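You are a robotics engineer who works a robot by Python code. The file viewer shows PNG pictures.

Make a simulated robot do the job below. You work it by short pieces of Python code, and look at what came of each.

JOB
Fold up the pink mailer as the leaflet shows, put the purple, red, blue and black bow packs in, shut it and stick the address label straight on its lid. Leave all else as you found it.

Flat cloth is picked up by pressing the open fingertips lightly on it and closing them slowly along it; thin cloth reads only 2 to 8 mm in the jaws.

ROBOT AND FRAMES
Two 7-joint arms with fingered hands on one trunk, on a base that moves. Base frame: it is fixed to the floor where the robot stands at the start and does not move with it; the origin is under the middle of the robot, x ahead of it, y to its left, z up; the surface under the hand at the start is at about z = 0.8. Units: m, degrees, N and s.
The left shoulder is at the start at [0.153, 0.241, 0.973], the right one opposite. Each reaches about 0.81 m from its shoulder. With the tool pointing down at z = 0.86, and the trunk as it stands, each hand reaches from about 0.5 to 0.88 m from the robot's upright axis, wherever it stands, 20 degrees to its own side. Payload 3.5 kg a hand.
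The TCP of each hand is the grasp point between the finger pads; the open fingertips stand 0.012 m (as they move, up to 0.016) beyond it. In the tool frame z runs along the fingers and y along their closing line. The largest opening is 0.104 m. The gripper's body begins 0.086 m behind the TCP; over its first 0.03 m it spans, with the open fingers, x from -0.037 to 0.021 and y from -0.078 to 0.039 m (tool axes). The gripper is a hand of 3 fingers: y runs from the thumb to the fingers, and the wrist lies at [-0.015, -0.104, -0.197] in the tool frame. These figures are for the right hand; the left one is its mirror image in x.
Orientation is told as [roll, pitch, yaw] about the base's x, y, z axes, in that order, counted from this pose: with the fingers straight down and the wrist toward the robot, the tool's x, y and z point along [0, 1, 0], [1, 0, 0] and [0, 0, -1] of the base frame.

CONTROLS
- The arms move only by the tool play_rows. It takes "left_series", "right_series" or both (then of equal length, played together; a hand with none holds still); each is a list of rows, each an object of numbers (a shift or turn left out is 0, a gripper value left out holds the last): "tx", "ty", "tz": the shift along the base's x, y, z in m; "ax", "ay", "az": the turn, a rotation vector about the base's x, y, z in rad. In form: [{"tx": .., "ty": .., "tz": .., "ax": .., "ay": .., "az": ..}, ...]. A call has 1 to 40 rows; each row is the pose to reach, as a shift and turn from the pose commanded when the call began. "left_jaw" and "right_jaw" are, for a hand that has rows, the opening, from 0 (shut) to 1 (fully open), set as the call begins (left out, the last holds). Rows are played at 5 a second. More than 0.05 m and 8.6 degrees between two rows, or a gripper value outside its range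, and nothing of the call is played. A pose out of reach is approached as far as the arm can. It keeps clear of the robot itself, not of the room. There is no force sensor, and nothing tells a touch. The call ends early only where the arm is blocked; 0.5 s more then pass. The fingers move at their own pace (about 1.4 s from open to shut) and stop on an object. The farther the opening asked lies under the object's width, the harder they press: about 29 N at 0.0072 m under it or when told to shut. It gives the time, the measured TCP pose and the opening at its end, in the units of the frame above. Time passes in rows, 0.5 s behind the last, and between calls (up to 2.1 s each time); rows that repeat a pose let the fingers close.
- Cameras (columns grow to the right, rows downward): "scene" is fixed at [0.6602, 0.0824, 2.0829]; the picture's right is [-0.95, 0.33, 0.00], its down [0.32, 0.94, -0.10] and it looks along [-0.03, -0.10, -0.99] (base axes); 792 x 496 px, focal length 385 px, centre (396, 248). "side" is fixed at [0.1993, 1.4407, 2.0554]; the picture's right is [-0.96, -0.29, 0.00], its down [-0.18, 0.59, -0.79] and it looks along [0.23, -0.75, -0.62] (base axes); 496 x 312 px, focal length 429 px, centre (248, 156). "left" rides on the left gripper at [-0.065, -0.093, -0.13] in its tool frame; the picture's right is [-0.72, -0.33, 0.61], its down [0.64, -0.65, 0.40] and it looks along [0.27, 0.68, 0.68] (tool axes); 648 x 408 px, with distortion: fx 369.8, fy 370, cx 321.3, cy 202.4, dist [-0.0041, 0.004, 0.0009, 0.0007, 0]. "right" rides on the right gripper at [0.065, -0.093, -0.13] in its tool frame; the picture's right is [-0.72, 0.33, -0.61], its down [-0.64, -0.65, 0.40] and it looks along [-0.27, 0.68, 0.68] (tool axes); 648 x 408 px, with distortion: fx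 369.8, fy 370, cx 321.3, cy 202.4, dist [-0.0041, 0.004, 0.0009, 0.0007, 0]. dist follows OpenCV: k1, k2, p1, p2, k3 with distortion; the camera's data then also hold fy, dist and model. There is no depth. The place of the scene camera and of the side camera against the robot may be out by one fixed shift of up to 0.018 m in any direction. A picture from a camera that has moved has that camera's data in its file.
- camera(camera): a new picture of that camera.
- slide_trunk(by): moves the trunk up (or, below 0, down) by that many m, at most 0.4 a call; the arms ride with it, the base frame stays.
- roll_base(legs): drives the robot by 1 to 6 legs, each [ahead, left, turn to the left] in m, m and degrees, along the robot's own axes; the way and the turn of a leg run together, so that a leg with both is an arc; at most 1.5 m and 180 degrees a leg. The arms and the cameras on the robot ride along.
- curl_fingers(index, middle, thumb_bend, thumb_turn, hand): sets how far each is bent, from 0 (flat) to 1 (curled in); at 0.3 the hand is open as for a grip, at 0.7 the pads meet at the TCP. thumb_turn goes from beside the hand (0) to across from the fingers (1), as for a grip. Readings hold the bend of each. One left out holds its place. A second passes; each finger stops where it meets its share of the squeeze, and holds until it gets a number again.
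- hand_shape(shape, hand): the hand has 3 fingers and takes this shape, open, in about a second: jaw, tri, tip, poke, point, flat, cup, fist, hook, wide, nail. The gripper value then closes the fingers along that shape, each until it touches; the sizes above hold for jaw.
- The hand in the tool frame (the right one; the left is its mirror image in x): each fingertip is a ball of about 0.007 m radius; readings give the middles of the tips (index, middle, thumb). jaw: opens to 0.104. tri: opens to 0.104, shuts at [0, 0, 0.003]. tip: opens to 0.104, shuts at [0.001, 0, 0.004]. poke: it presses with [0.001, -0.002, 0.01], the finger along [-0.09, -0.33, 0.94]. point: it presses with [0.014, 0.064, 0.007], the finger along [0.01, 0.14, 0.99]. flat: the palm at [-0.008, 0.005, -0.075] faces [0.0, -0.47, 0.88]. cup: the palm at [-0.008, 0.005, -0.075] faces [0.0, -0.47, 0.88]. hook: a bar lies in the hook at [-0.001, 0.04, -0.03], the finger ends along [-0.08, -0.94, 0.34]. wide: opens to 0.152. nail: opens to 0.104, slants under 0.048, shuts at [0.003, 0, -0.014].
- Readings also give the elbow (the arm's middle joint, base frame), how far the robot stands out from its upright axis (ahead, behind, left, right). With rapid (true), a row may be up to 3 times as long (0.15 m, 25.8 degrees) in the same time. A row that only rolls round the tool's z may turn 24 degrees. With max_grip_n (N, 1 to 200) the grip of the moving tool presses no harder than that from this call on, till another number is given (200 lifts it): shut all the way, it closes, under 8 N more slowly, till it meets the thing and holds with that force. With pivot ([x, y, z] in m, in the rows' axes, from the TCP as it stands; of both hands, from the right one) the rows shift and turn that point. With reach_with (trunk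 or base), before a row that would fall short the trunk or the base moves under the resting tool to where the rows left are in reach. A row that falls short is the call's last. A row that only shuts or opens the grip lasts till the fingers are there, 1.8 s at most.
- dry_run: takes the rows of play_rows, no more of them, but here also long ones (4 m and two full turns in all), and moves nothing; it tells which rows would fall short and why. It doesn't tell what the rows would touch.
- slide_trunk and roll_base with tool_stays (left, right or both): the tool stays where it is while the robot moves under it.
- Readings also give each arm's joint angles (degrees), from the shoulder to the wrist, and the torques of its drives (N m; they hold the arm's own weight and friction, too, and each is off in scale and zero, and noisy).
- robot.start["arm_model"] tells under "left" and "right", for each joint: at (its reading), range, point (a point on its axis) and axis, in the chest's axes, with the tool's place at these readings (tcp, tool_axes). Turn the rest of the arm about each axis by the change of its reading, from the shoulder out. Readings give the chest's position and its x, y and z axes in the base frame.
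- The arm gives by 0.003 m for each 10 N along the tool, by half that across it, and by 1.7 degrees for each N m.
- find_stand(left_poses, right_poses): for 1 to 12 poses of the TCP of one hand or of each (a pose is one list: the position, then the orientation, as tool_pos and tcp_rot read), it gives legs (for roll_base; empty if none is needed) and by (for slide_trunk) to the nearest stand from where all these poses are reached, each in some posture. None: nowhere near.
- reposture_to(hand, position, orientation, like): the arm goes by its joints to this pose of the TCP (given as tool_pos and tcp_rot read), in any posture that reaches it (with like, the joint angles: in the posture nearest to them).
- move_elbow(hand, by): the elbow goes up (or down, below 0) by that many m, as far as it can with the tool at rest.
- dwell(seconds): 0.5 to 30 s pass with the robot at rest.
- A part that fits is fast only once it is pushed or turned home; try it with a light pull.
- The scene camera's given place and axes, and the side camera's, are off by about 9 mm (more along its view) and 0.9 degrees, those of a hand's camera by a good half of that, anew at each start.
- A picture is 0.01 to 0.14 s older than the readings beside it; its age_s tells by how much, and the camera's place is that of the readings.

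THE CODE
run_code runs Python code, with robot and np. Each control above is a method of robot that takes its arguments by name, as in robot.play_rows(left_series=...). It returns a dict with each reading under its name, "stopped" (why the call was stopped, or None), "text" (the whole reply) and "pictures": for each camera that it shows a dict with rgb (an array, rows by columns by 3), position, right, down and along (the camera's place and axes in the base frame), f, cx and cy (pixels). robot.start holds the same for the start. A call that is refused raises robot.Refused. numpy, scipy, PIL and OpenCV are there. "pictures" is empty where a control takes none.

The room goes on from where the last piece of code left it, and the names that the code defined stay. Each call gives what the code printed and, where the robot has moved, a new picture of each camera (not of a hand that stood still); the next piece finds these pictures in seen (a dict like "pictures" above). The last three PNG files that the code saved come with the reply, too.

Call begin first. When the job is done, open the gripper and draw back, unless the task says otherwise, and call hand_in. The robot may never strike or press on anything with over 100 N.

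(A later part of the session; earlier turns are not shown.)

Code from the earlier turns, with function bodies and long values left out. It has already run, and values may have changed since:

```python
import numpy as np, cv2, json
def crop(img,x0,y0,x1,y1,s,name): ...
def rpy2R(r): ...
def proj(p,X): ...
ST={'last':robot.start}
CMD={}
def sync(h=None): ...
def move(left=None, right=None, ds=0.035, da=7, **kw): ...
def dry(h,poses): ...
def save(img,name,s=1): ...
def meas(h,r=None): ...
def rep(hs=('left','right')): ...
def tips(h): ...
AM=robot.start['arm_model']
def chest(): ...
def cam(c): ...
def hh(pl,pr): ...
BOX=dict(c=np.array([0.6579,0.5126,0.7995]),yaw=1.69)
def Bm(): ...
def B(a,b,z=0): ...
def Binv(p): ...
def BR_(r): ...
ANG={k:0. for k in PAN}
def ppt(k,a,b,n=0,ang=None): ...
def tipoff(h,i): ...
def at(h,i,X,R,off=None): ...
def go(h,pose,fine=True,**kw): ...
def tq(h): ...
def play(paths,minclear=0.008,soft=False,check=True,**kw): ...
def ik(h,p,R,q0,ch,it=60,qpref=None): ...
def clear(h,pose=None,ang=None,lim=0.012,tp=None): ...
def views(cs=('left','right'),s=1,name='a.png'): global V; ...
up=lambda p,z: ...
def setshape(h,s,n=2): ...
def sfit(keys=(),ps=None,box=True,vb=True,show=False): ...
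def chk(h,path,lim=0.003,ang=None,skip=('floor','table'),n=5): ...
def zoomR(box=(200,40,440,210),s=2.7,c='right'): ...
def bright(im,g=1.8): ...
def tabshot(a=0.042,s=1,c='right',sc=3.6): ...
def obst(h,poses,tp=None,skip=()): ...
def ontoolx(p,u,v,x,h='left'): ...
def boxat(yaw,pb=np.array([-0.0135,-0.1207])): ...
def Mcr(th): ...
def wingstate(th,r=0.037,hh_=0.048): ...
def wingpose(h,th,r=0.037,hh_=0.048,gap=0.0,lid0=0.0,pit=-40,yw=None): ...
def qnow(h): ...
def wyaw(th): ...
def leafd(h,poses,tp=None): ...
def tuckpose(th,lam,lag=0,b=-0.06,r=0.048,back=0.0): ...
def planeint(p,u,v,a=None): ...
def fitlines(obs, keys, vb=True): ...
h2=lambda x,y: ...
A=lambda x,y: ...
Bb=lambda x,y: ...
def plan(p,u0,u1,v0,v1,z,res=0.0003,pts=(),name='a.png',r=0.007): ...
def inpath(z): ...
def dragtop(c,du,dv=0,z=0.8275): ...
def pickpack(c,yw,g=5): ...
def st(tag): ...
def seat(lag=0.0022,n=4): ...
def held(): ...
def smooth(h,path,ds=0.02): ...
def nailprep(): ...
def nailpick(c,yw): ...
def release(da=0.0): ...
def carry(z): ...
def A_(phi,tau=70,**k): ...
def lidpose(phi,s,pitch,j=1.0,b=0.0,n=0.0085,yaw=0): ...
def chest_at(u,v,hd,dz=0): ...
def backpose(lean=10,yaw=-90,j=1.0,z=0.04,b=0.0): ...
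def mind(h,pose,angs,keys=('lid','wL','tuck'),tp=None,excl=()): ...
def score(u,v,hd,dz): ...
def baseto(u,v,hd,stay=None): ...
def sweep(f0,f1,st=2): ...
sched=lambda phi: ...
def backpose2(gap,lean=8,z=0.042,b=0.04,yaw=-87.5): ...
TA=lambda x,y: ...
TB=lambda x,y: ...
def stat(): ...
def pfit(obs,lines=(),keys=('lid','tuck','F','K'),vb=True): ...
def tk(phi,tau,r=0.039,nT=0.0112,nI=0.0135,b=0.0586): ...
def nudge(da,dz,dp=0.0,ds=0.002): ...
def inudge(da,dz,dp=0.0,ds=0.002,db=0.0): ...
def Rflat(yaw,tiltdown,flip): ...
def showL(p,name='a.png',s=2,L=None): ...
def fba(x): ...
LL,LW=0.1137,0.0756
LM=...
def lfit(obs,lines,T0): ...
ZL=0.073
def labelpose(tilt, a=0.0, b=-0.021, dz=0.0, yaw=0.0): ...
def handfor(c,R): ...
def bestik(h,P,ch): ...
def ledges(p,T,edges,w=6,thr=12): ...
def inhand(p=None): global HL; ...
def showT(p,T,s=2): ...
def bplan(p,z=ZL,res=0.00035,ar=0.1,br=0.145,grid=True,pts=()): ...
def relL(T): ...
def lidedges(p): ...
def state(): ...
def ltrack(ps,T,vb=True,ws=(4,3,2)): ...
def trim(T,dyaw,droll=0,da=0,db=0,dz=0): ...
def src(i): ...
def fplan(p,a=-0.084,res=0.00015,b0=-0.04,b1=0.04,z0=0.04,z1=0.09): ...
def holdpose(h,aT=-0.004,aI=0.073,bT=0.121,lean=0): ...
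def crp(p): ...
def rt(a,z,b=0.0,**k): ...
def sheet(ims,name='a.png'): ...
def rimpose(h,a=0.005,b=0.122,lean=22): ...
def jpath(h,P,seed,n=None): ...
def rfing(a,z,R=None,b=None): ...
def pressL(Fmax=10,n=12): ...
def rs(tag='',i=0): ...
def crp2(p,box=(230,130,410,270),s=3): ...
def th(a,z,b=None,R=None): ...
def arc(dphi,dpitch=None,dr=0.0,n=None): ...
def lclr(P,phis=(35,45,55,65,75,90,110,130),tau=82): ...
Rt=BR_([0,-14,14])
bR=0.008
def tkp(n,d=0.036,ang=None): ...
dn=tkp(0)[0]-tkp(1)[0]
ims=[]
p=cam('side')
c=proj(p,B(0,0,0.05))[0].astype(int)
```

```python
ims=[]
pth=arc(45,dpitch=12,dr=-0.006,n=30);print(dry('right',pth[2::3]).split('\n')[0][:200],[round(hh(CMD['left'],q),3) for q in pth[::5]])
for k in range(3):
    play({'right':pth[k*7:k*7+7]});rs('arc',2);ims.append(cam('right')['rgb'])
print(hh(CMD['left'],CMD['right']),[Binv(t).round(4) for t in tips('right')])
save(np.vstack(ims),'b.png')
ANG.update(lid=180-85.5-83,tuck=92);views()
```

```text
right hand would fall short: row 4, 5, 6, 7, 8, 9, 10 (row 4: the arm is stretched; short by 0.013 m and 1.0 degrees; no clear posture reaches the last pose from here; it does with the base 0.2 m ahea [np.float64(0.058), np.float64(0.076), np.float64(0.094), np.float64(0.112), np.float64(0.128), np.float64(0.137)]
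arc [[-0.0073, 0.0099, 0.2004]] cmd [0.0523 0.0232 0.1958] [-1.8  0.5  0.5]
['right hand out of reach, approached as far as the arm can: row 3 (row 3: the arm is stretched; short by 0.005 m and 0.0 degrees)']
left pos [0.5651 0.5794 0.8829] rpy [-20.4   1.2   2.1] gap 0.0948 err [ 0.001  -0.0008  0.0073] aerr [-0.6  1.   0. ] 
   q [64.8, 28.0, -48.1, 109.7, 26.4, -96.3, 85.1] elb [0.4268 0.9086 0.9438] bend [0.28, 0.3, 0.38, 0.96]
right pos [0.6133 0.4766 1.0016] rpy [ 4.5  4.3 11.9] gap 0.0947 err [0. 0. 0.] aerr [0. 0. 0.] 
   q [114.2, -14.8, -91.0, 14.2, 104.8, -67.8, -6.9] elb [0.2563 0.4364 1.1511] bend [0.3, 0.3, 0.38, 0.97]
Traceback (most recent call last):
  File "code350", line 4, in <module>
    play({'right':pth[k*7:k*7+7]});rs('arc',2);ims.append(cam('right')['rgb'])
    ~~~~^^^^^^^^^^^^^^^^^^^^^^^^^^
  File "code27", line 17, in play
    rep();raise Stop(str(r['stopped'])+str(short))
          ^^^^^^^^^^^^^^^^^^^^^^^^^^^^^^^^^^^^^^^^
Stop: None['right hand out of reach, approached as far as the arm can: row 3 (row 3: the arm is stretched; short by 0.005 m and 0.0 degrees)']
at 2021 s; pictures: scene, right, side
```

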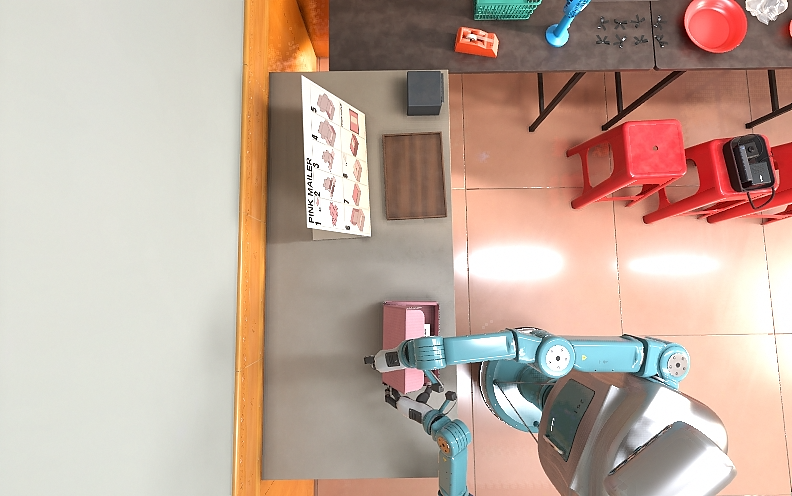

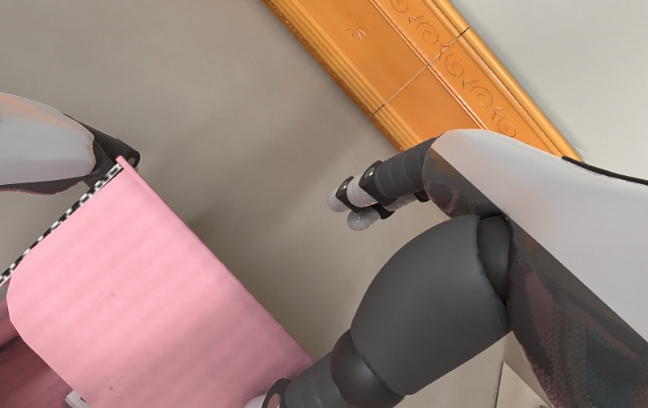

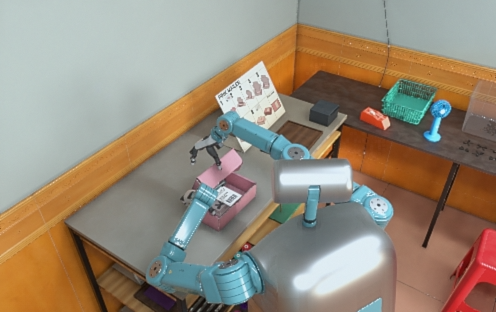

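```python
print(ST['last']['robot x, y, heading'],chest()[0])
pl0,pr0=CMD['left'],CMD['right']
pth=arc(45,dpitch=6,dr=-0.004,n=9)
for st_ in [(0.06,0.62,-22,0),(0.06,0.68,-22,0),(0.07,0.66,-15,0)]:
    ch=chest_at(*st_);out=[]
    for h,PS in (('left',[pl0]),('right',[pr0]+pth[2::3])):
        q=qnow(h);rg=np.array(AM[h]['range'])
        for P in PS:
            q,e=ik(h,*P,q,ch,it=25);out.append((round(float(e),1),int(np.minimum(q-rg[:,0],rg[:,1]-q).min()),int(q[3])))
    print(st_,out)
```

```text
[0.1952, 0.6926, -43.5] [0.0426 0.6849 1.1038]
(0.06, 0.62, -22, 0) [(0.0, 5, 138), (0.0, 31, 79), (0.0, 23, 60), (0.0, 7, 26), (24.7, 3, 15)]
(0.06, 0.68, -22, 0) [(0.0, 12, 129), (0.0, 38, 81), (0.0, 30, 62), (0.0, 16, 31), (22.4, 6, 11)]
(0.07, 0.66, -15, 0) [(0.0, 13, 127), (0.0, 45, 93), (0.0, 42, 78), (0.0, 33, 58), (0.0, 17, 24)]
at 2021 s; pictures: none, as the robot has not moved
```

```python
m0={h:meas(h) for h in CMD}
old=baseto(0.07,0.66,-15,'both')
print({h:(meas(h)[0]-m0[h][0]).round(4) for h in CMD},old['left'][0].round(4));rep()
ANG.update(lid=180-85.5-66,tuck=92);sfit(['lid','tuck']);views()
```

```text
base [0.0705 0.6597] -15.1 []
{'left': array([0.0002, 0.0001, 0.0001]), 'right': array([-0.0013,  0.    ,  0.0005])} [-0.001   0.0008 -0.0073]
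left pos [0.5653 0.5795 0.883 ] rpy [-20.3   1.2   2. ] gap 0.0949 err [0. 0. 0.] aerr [0. 0. 0.] 
   q [61.3, 22.3, -54.4, 126.8, 23.7, -107.0, 90.2] elb [0.4749 0.8969 0.9231] bend [0.28, 0.3, 0.38, 0.96]
right pos [0.6121 0.4766 1.0021] rpy [ 4.6  4.3 12.3] gap 0.0946 err [0. 0. 0.] aerr [0. 0. 0.] 
   q [126.9, 26.0, -102.9, 93.9, 92.4, -59.2, 45.0] elb [0.3368 0.2322 1.2097] bend [0.3, 0.3, 0.38, 0.97]
fit [0.564  0.4517 0.8015] -0.25 {'lid': np.float64(30.5), 'tuck': np.float64(73.1)}
at 2030 s; pictures: scene, left, side, a.png
```

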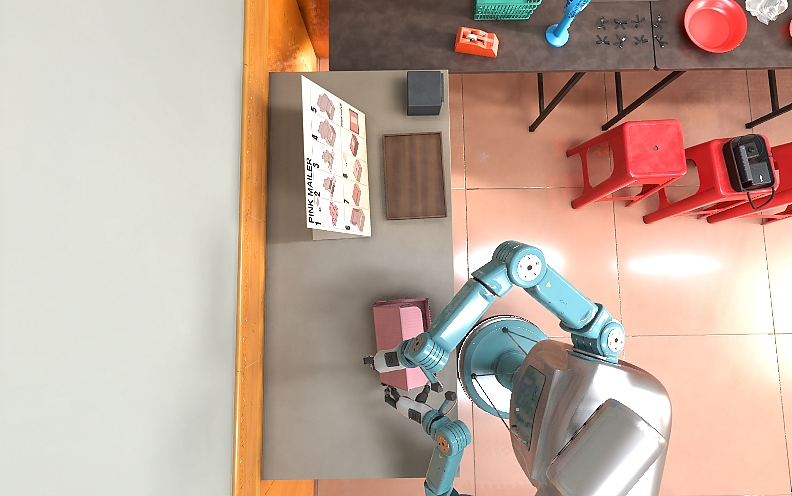

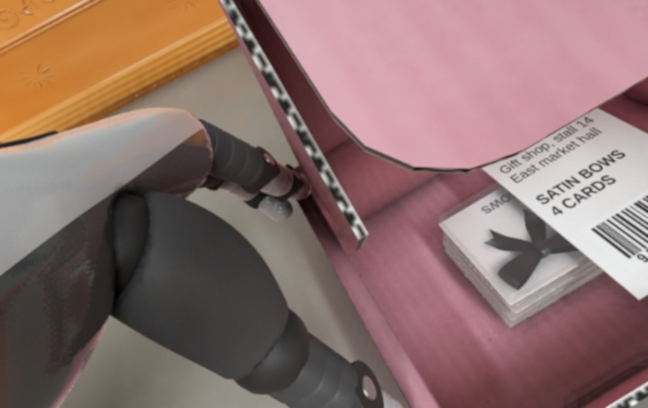

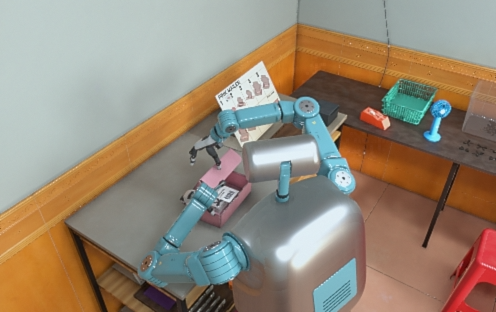

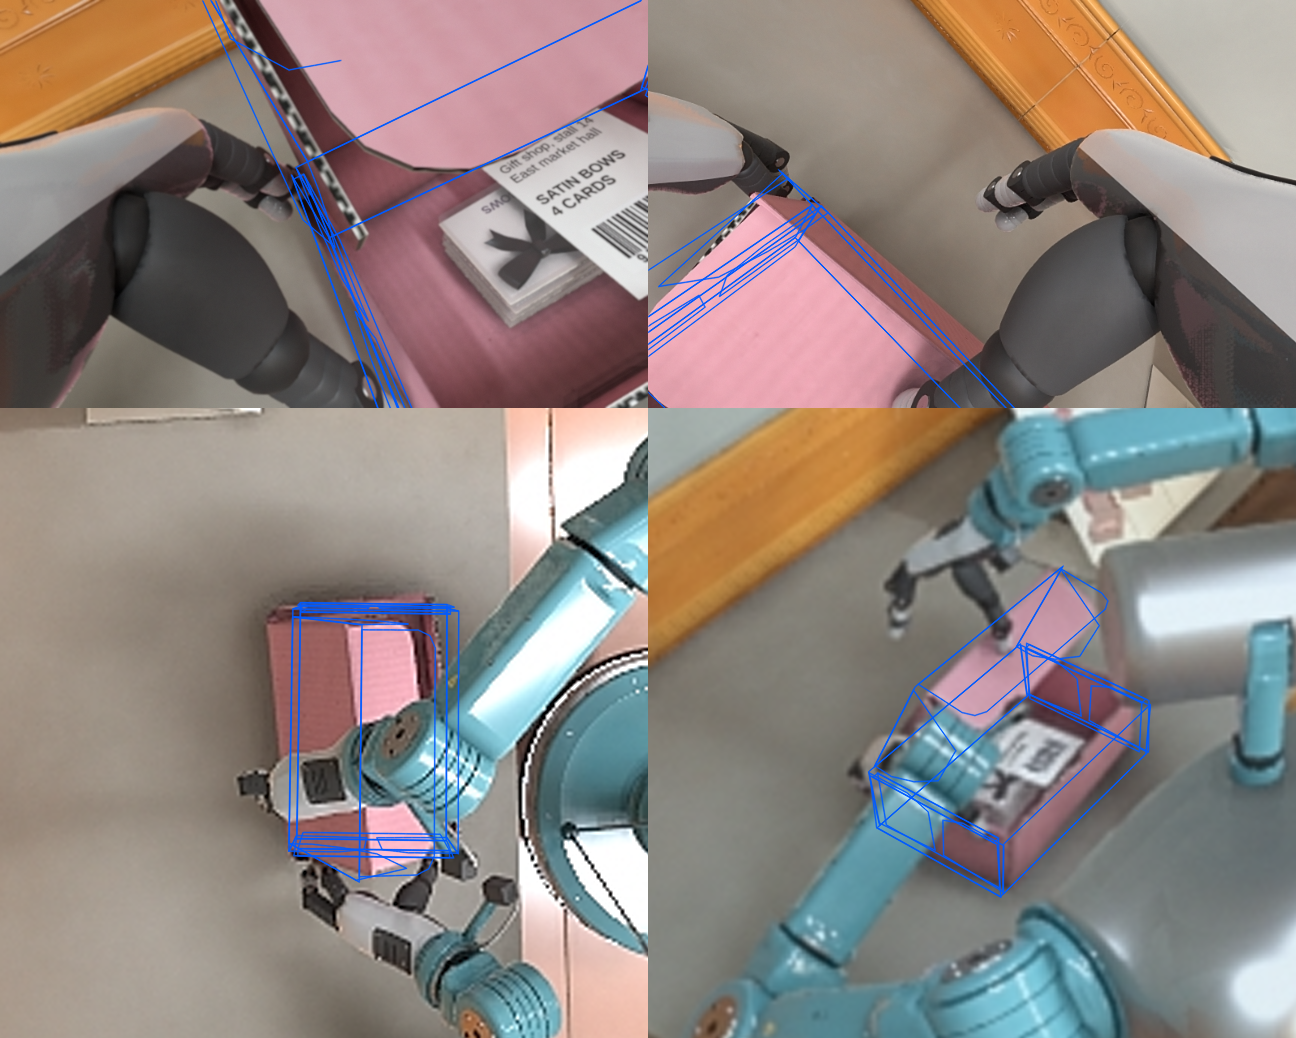

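```python
move(right=[up(CMD['right'],0.012),(CMD['right'][0]+[-0.01,0,0.05],None)],ds=0.005);sync('right')
move(left=[up(CMD['left'],0.014),(CMD['left'][0]+[-0.005,0.04,0.04],None)],ds=0.005);sync('left')
move(right=(np.array([0.50,0.28,1.06]),rpy2R([0,-15,10])))
BOX['c']=np.array([0.577,0.452,0.8015]);BOX['yaw']=6;ANG.update(lid=180-85.5-52,tuck=85)
sfit(['lid','tuck']);views()
```

```text
fit [0.5798 0.4473 0.8015] 6.27 {'lid': np.float64(40.5), 'tuck': np.float64(76.4)}
at 2040 s; pictures: scene, right, left, side, a.png
```

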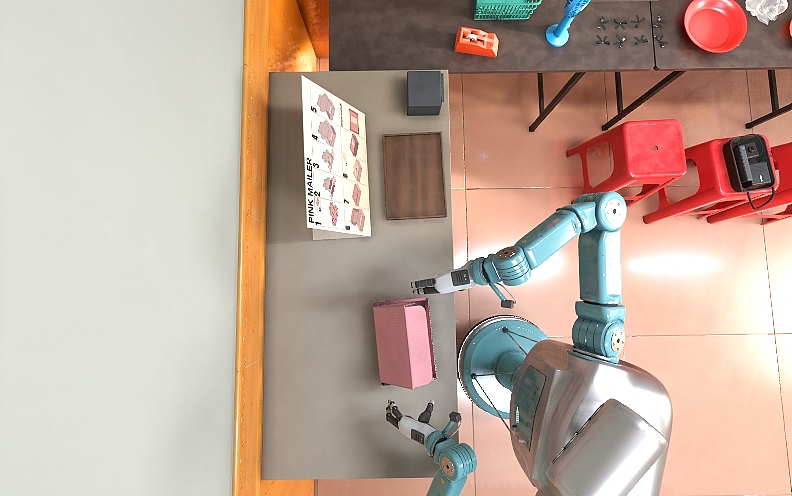

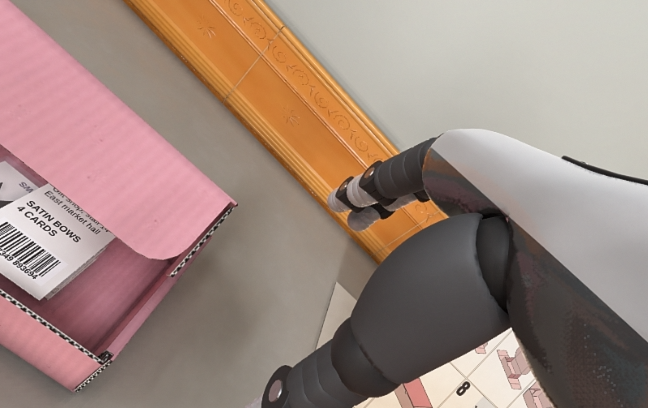

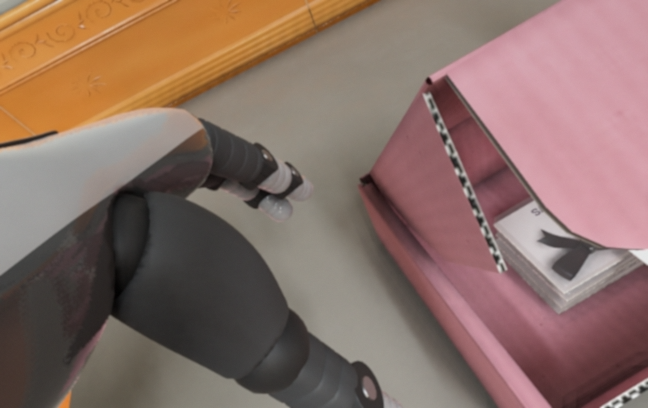

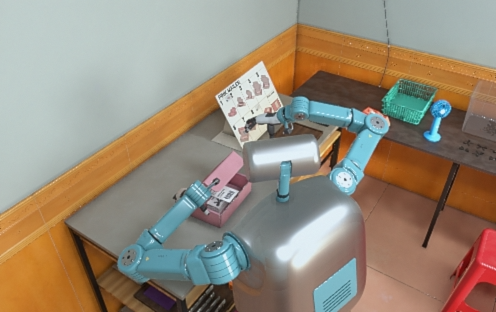

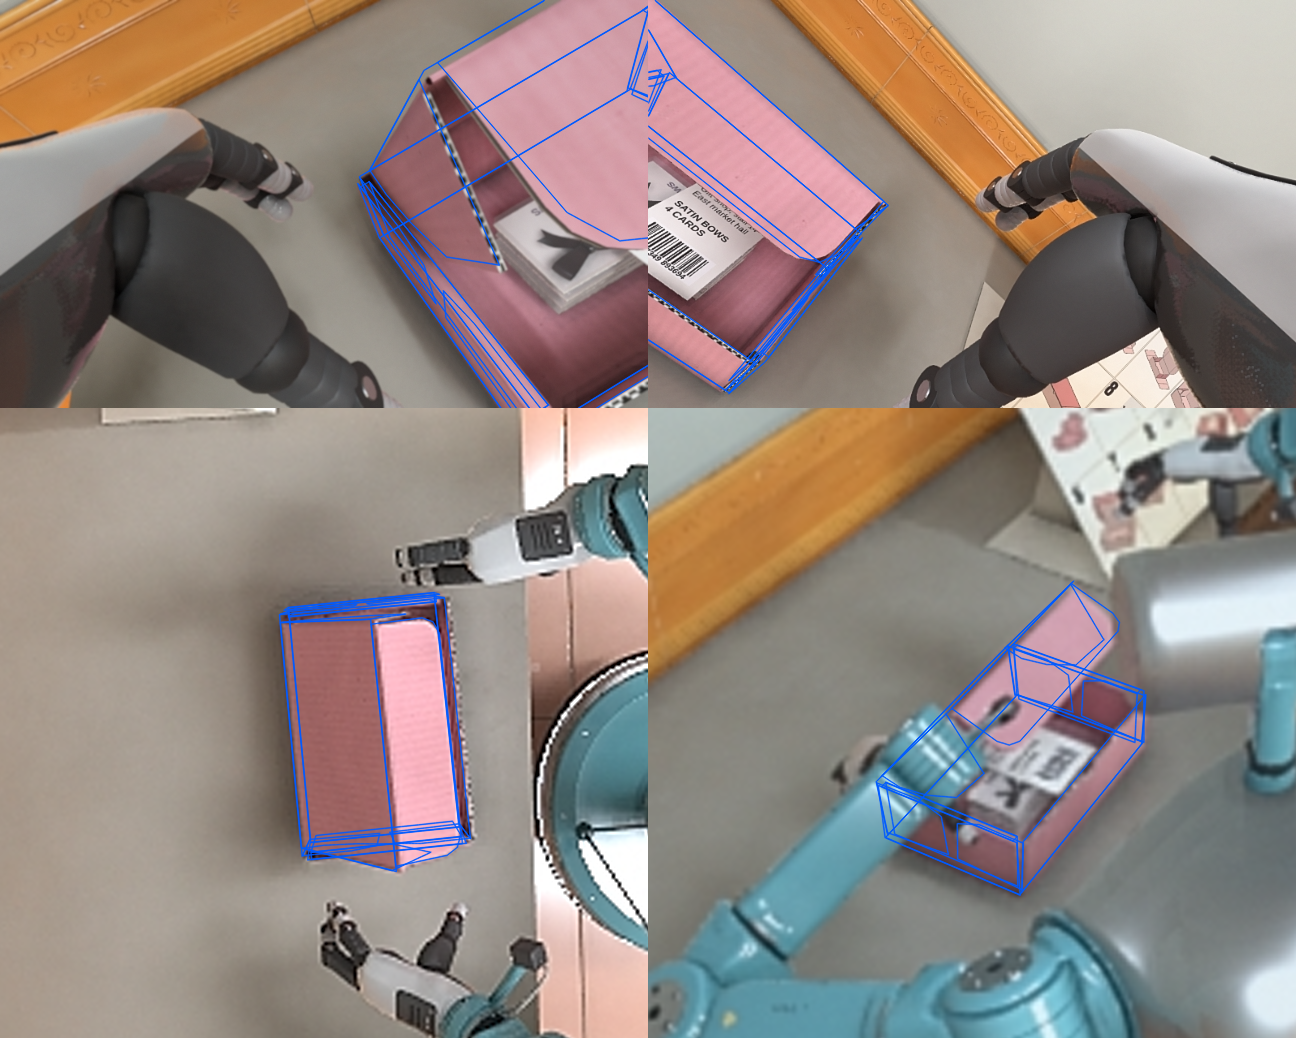

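```python
print(LL,LW,np.shape(LM),ZL)
pr=cam('right');pl=cam('left');save(np.hstack([bplan(pr,z=0.04),bplan(pl,z=0.04)]),'c.png')
```

```text
0.1137 0.0756 () 0.073
at 2040 s; pictures: c.png
```

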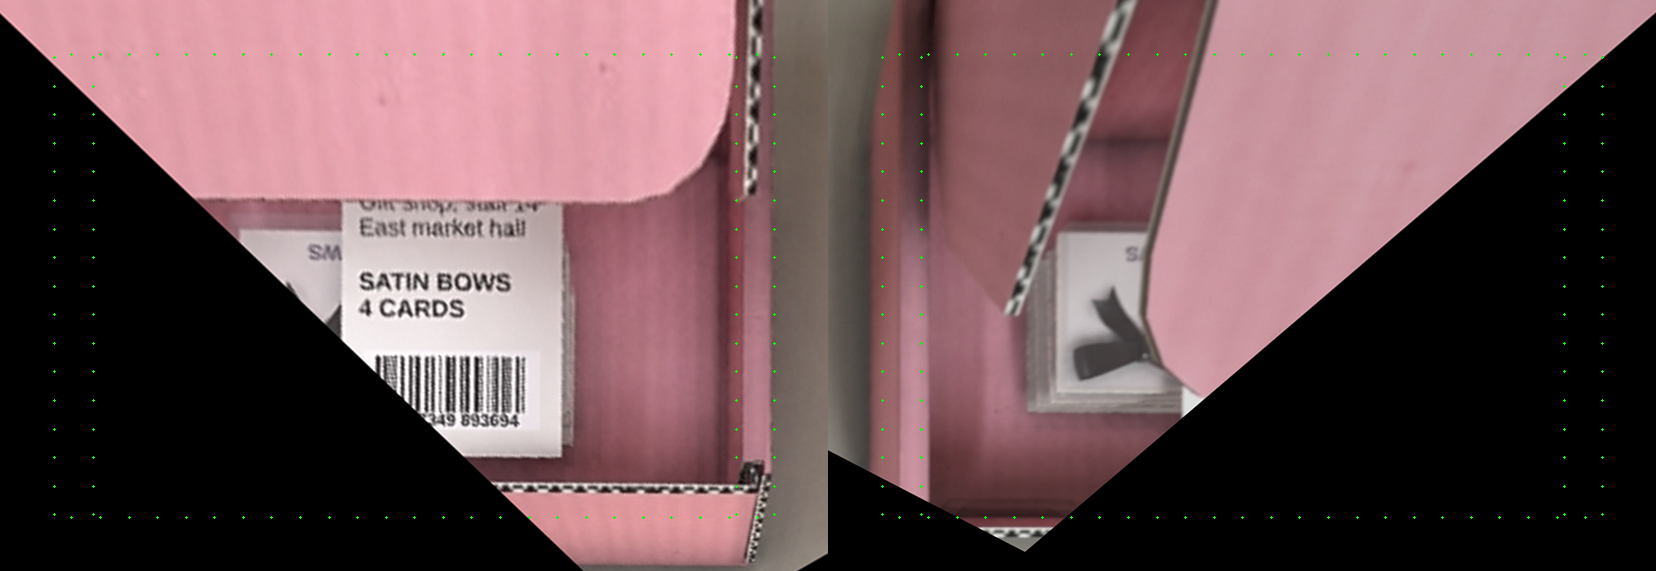

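```python
save(np.hstack([bplan(pr,z=0.074),bplan(pl,z=0.074)]),'c.png')
ANG.update(lid=180-85.5-52,tuck=78)
setshape('right','wide');tw=np.array(ST['last']['right_fingertips'])
def tkq(phi,tau,pitch,d=0.024,n=0.0085,b=0.0,yaw=12): return at('right',2,ppt('tuck',0.306+d,b,-n,A_(phi,tau)),BR_([0,pitch,yaw]),tw[2])
Ph=rimpose(0.083,b=0.1205,lean=20)
for phi,pt in ((52,-14),(70,-8),(90,-4),(105,-2),(118,0)):
    P=tkq(phi,92,pt);print(phi,Binv(P[0]+P[1]@tw[2]).round(3),round(hh(Ph,P),3),clear('right',P,A_(phi,92),0.01,tp=tw),dry('right',[P]).split('\n')[0][:150])
print(dry('left',[up(Ph,0.02),Ph]).split('\n')[0][:200])
```

```text
right wide [0.14, 0.16, 0.0, 1.0] [[0.0063, 0.0824, -0.0143], [-0.0113, 0.0831, -0.0136], [0.0, -0.0837, -0.0151]]
52 [-0.034  0.     0.185] 0.028 ['tuck-thb25 0'] every row is in reach
70 [0.007 0.    0.216] 0.069 ['tuck-thb25 1'] every row is in reach
90 [0.061 0.    0.234] 0.119 ['tuck-thb25 1'] every row is in reach
105 [0.104 0.    0.235] 0.154 ['tuck-thb25 0'] every row is in reach
118 [0.14  0.    0.226] 0.169 ['tuck-thb25 1'] right hand would fall short: row 1 (row 1: the arm is stretched; short by 0.025 m and 1.0 degrees; no clear posture reaches the last pose from here; i
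every row is in reach
at 2044 s; pictures: scene, right, side, c.png
```

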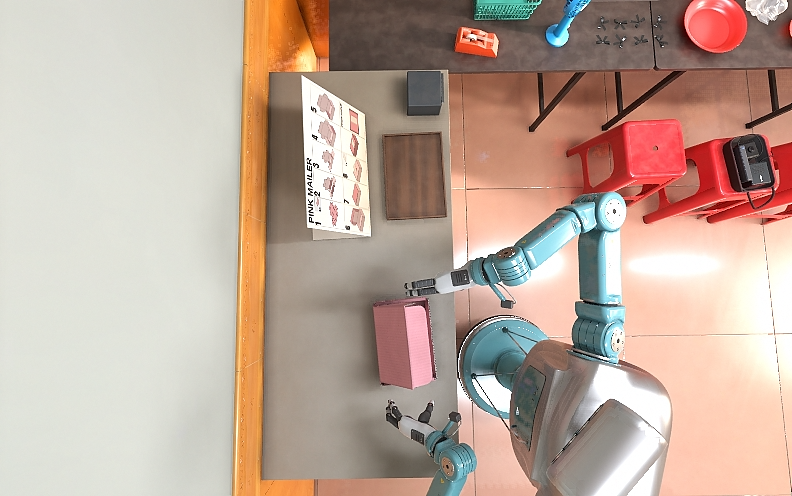

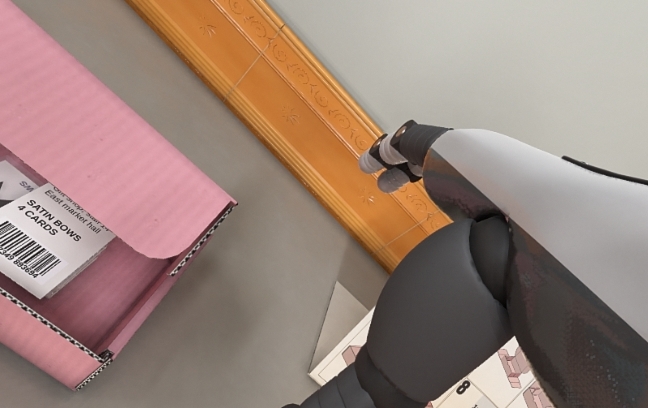

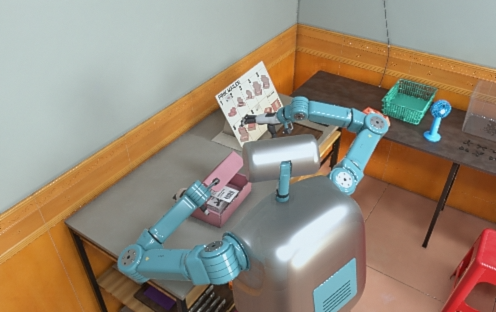

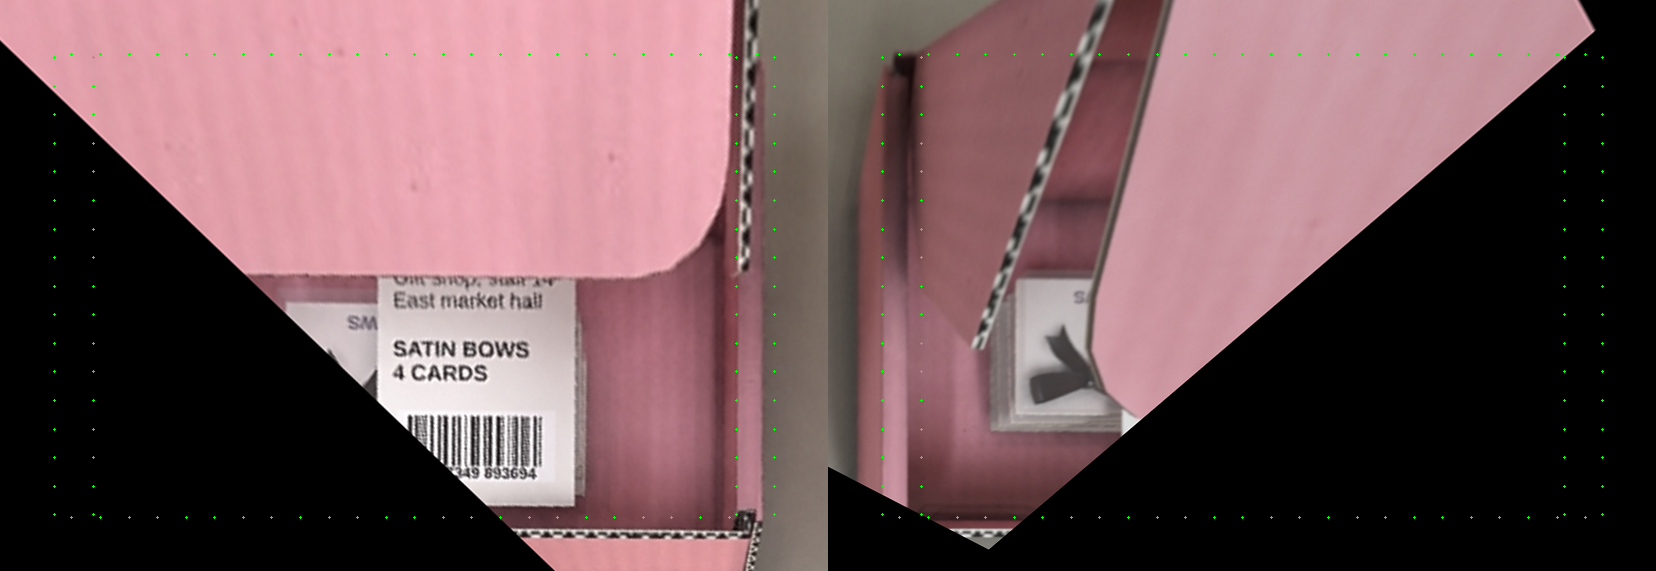

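```python
BOX['c']=BOX['c']+Bm()@[-0.001,0.0015,0]
lp=[(rimpose(0.11,b=0.14,lean=20)),rimpose(0.097,b=0.1205,lean=20),rimpose(0.087,b=0.1205,lean=20)]
print(chk('left',lp,lim=0.003))
go('left',lp,ds=0.012);sync('left');qL0=tq('left');pressL(12)
rp=[tkq(52,78,-14,n=0.09,b=-0.08),tkq(52,78,-14,n=0.05),tkq(52,78,-14,n=0.014)]
print(chk('right',rp,lim=0.004),[round(hh(CMD['left'],q),3) for q in rp])
move(right=rp[:2]);go('right',rp[2],ds=0.008);sync('right');qR0=tq('right')
dn=tkq(52,78,-14,n=0)[0]-tkq(52,78,-14,n=1)[0]
for k in range(7):
    move(right=(CMD['right'][0]+dn*0.002,None));F=rs('in',2)
    if np.linalg.norm(F)>3.0: break
views()
```

```text
left contacts {(1, 'lid-idx'): 1.0, (1, 'wL-idx'): 1.0, (2, 'lid-idx'): 1.0, (2, 'wL-idx'): 1.0} | every row is in reach
True
8 [[0.0659, 0.1211, 0.0791], [0.0661, 0.137, 0.0718], [-0.0518, 0.1194, 0.08]] [ 0.1  1.9 15.3]
right contacts {} | every row is in reach
True [np.float64(0.15), np.float64(0.075), np.float64(0.045)]
in [[-0.0383, 0.0011, 0.1936]] cmd [0.0462 0.0175 0.199 ] [ 0.3  0.1 -0.2]
in [[-0.0363, -0.0001, 0.1921]] cmd [0.0471 0.0175 0.1972] [-0.8 -0.2  0.8]
in [[-0.0363, 0.0011, 0.1905]] cmd [0.048  0.0175 0.1954] [-0.2 -0.1 -0. ]
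in [[-0.0351, -0.0008, 0.19]] cmd [0.0489 0.0175 0.1936] [-0.4 -0.2  0.6]
in [[-0.0355, -0.0003, 0.1863]] cmd [0.0497 0.0175 0.1918] [-1.3  0.2  1.5]
in [[-0.0355, -0.0007, 0.1862]] cmd [0.0506 0.0175 0.19  ] [-0.3 -0.3  0. ]
in [[-0.0339, 0.0008, 0.1837]] cmd [0.0515 0.0175 0.1882] [-1.9 -0.8  2.2]
at 2062 s; pictures: scene, right, left, side, a.png
```

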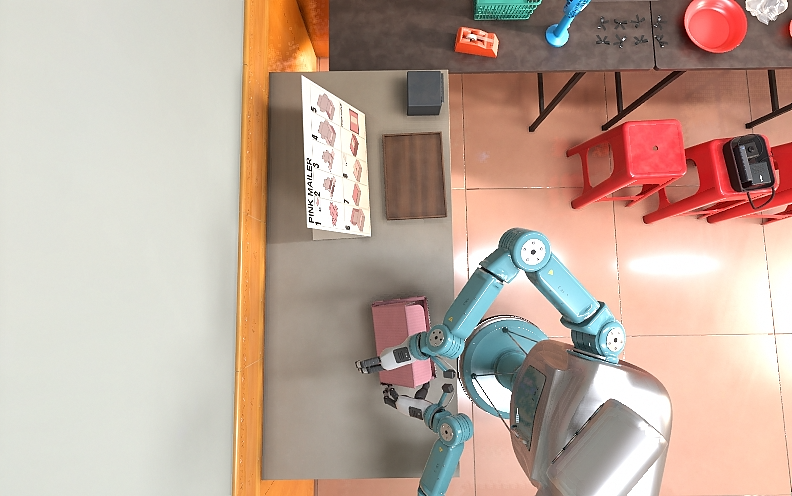

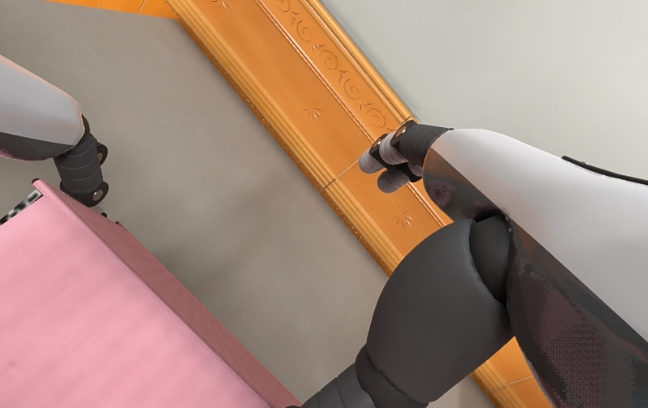

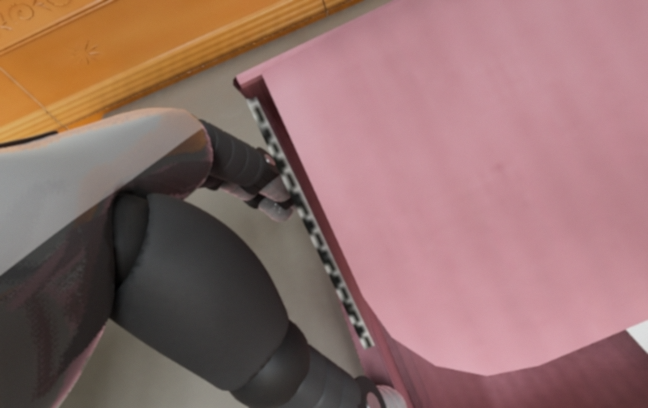

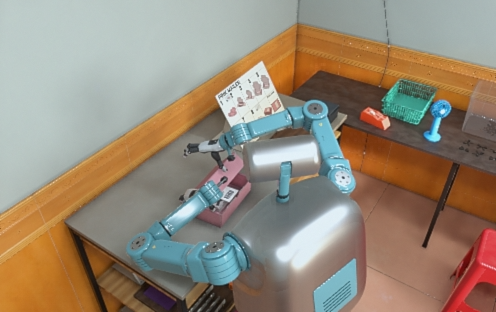

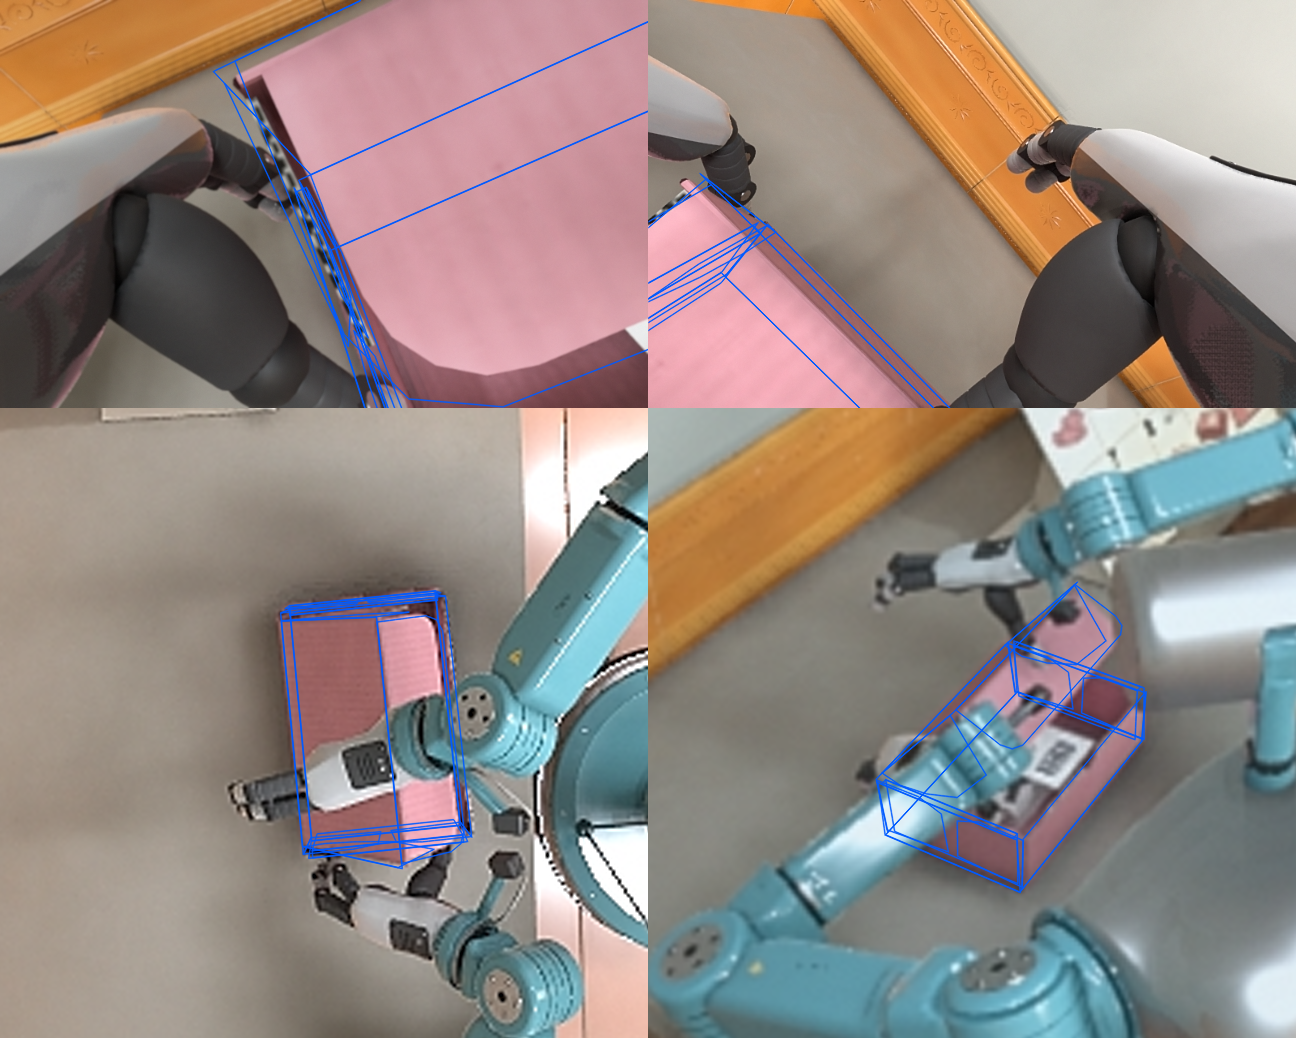

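```python
offT_=tipoff('right',2)
pth=arc(35,dpitch=10,dr=-0.005,n=14);print(dry('right',pth[1::3]).split('\n')[0][:200],[round(hh(CMD['left'],q),3) for q in pth[::4]])
play({'right':pth});rs('arc',2)
ANG.update(lid=180-85.5-86,tuck=92);views()
```

```text
every row is in reach [np.float64(0.039), np.float64(0.062), np.float64(0.086), np.float64(0.111)]
arc [[0.0523, 0.0011, 0.2282]] cmd [0.1366 0.0175 0.2159] [-1.2  1.8 -0. ]
at 2068 s; pictures: scene, right, side, a.png
```

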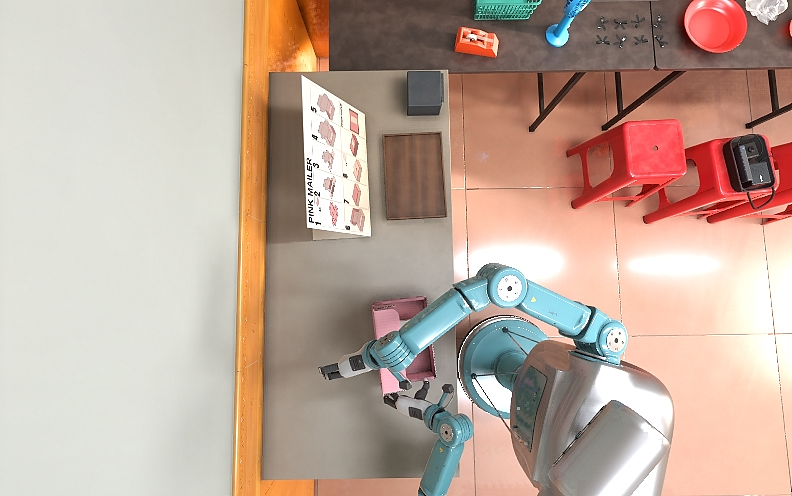

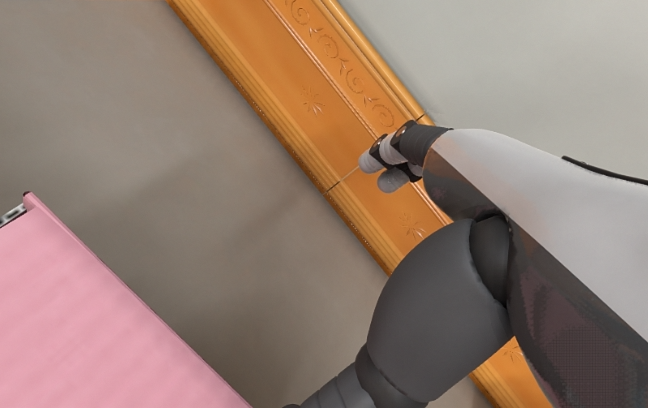

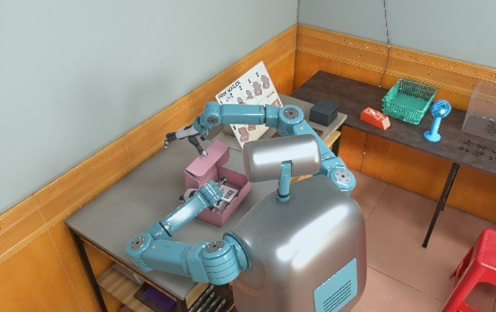

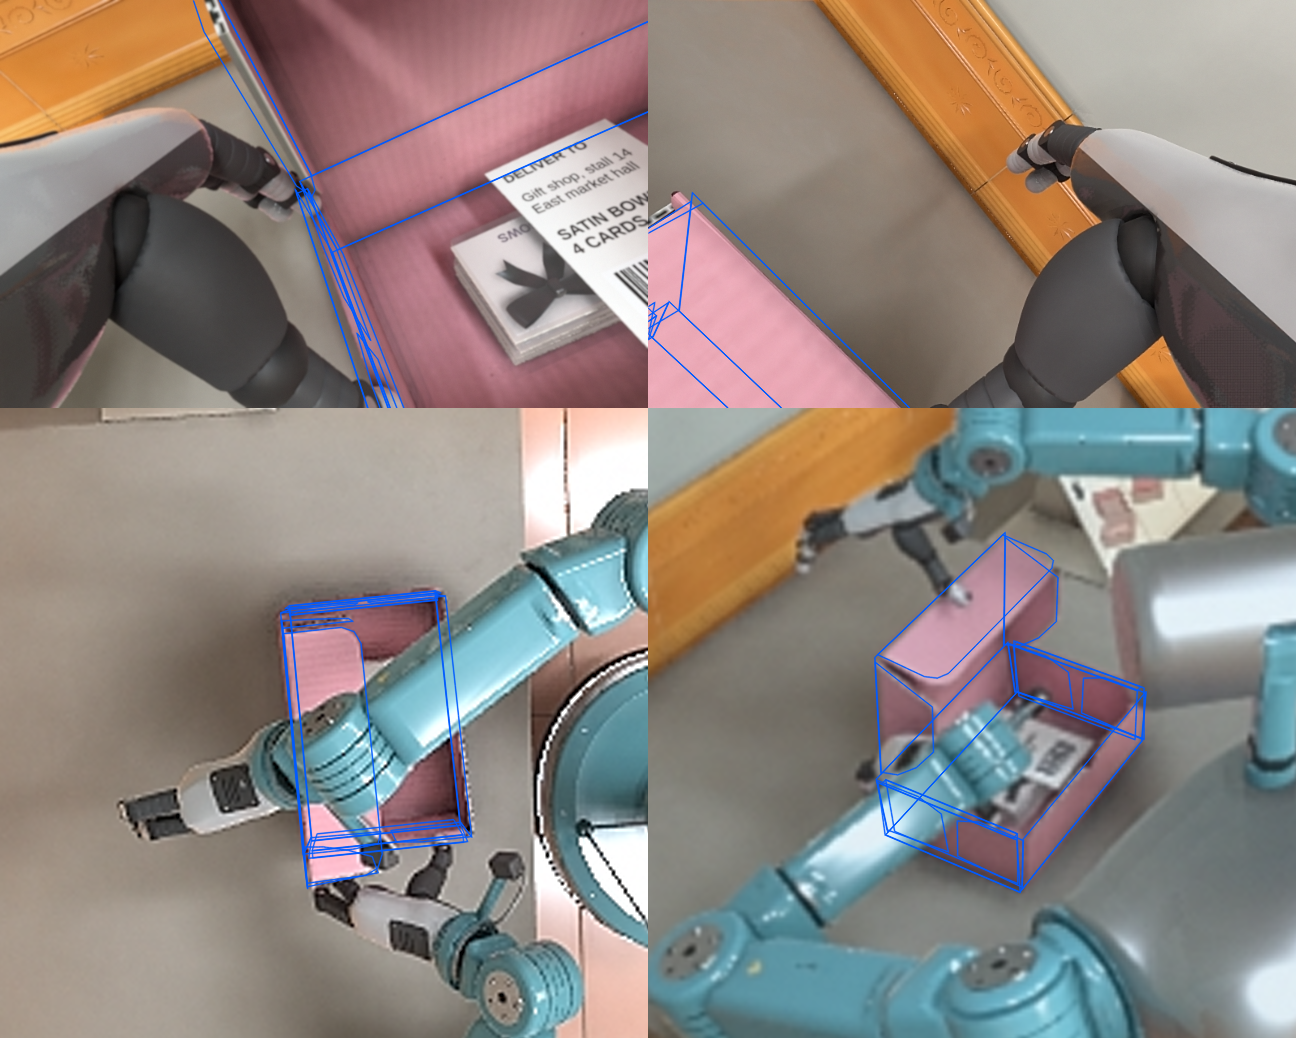

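```python
pth=arc(29,dpitch=-8,dr=-0.003,n=12);t=dry('right',pth[1::2]).split('\n')[0];print(t[:200])
if t.startswith('every'):
    play({'right':pth});rs('arc',2)
    ANG.update(lid=180-85.5-114,tuck=92);views()
```

```text
every row is in reach
arc [[0.1293, 0.002, 0.2229]] cmd [0.2139 0.0175 0.2208] [0.9 1.  1.4]
at 2073 s; pictures: scene, right, side, a.png
```

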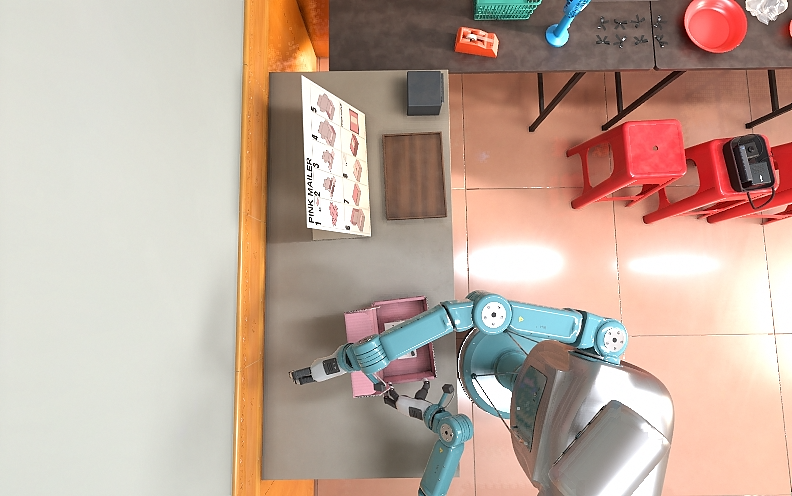

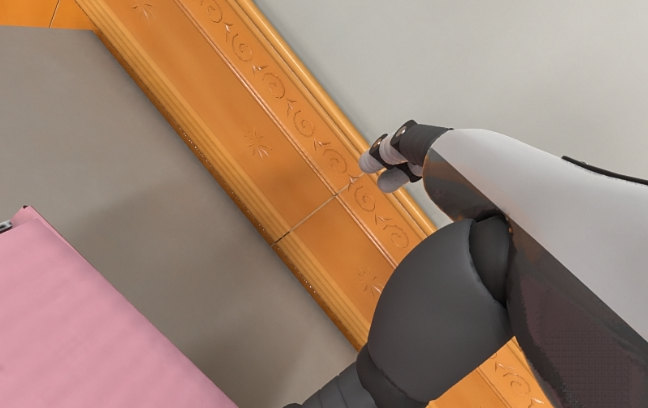

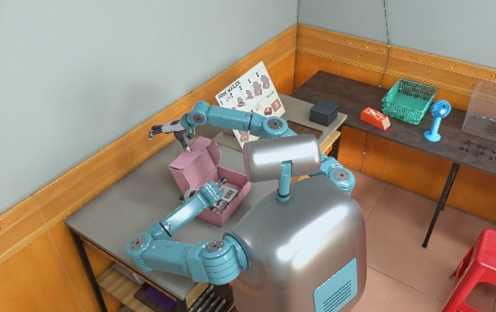

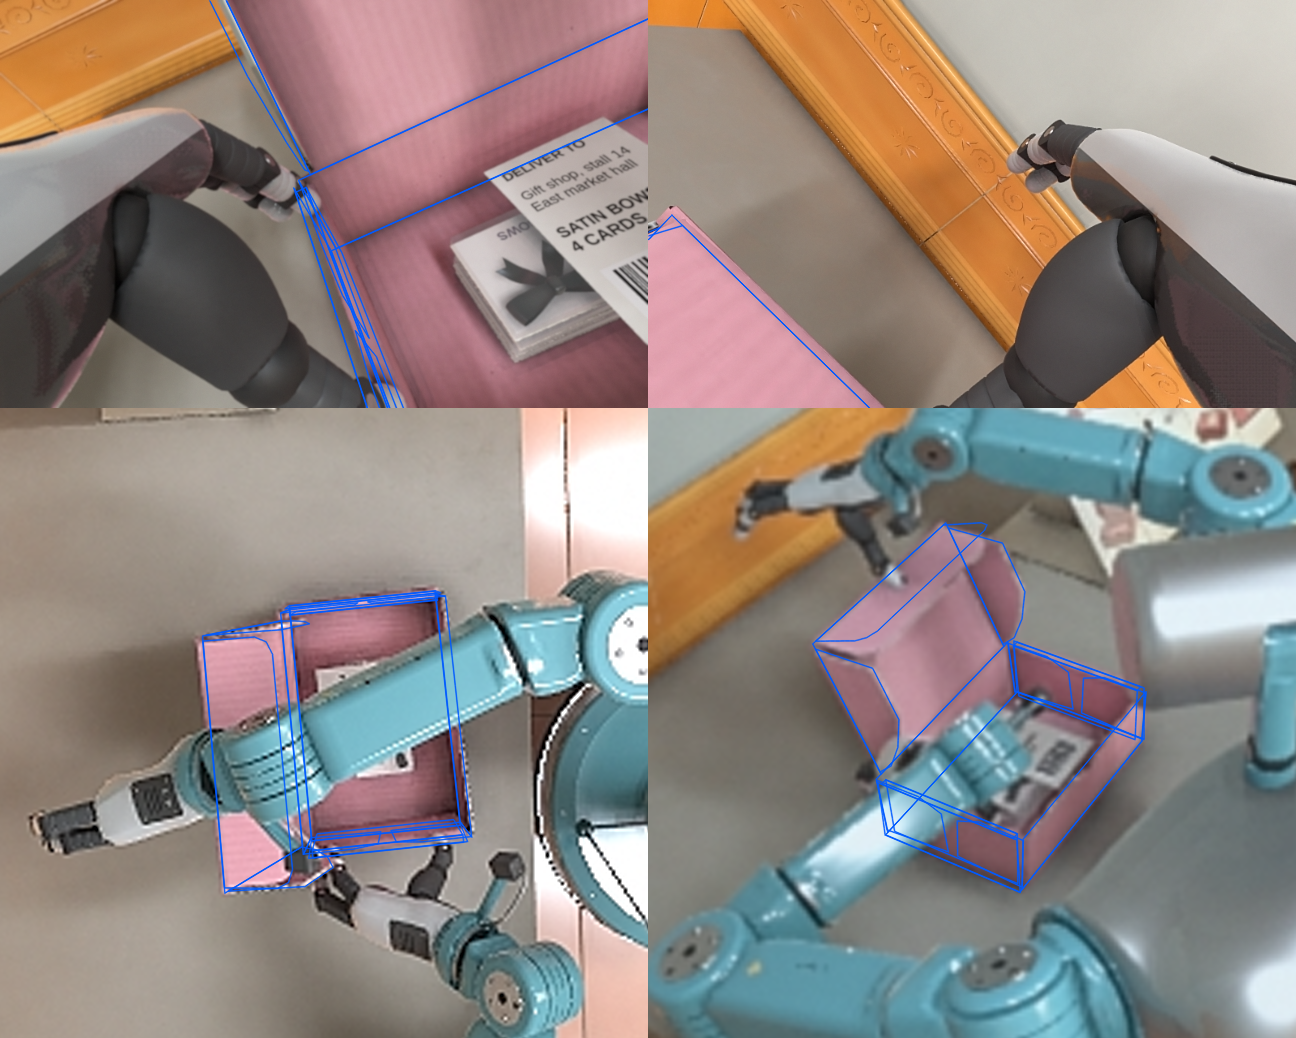

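```python
move(left=[up(CMD['left'],0.016),(CMD['left'][0]+Bm()@[-0.015,0.05,0.04],None)],ds=0.006);sync('left')
play({'right':arc(-18,dpitch=0,dr=0.006,n=9)})
move(right=(CMD['right'][0]+[-0.01,0,0.035],None),ds=0.005);sync('right')
move(right=[(CMD['right'][0]+[-0.1,-0.06,0.03],rpy2R([0,-20,12])),(np.array([0.52,0.30,1.07]),rpy2R([0,-10,10]))])
setshape('right','jaw')
ANG.update(lid=180-85.5-92,tuck=88);sfit(['lid','tuck']);views()
```

```text
right jaw [0.31, 0.3, 0.35, 0.97] [[0.0064, 0.0556, 0.0043], [-0.0115, 0.0598, 0.0041], [-0.0005, -0.0592, 0.001]]
fit [0.5807 0.4457 0.8015] 7.56 {'lid': np.float64(-3.0), 'tuck': np.float64(81.2)}
at 2090 s; pictures: scene, right, left, side, a.png
```

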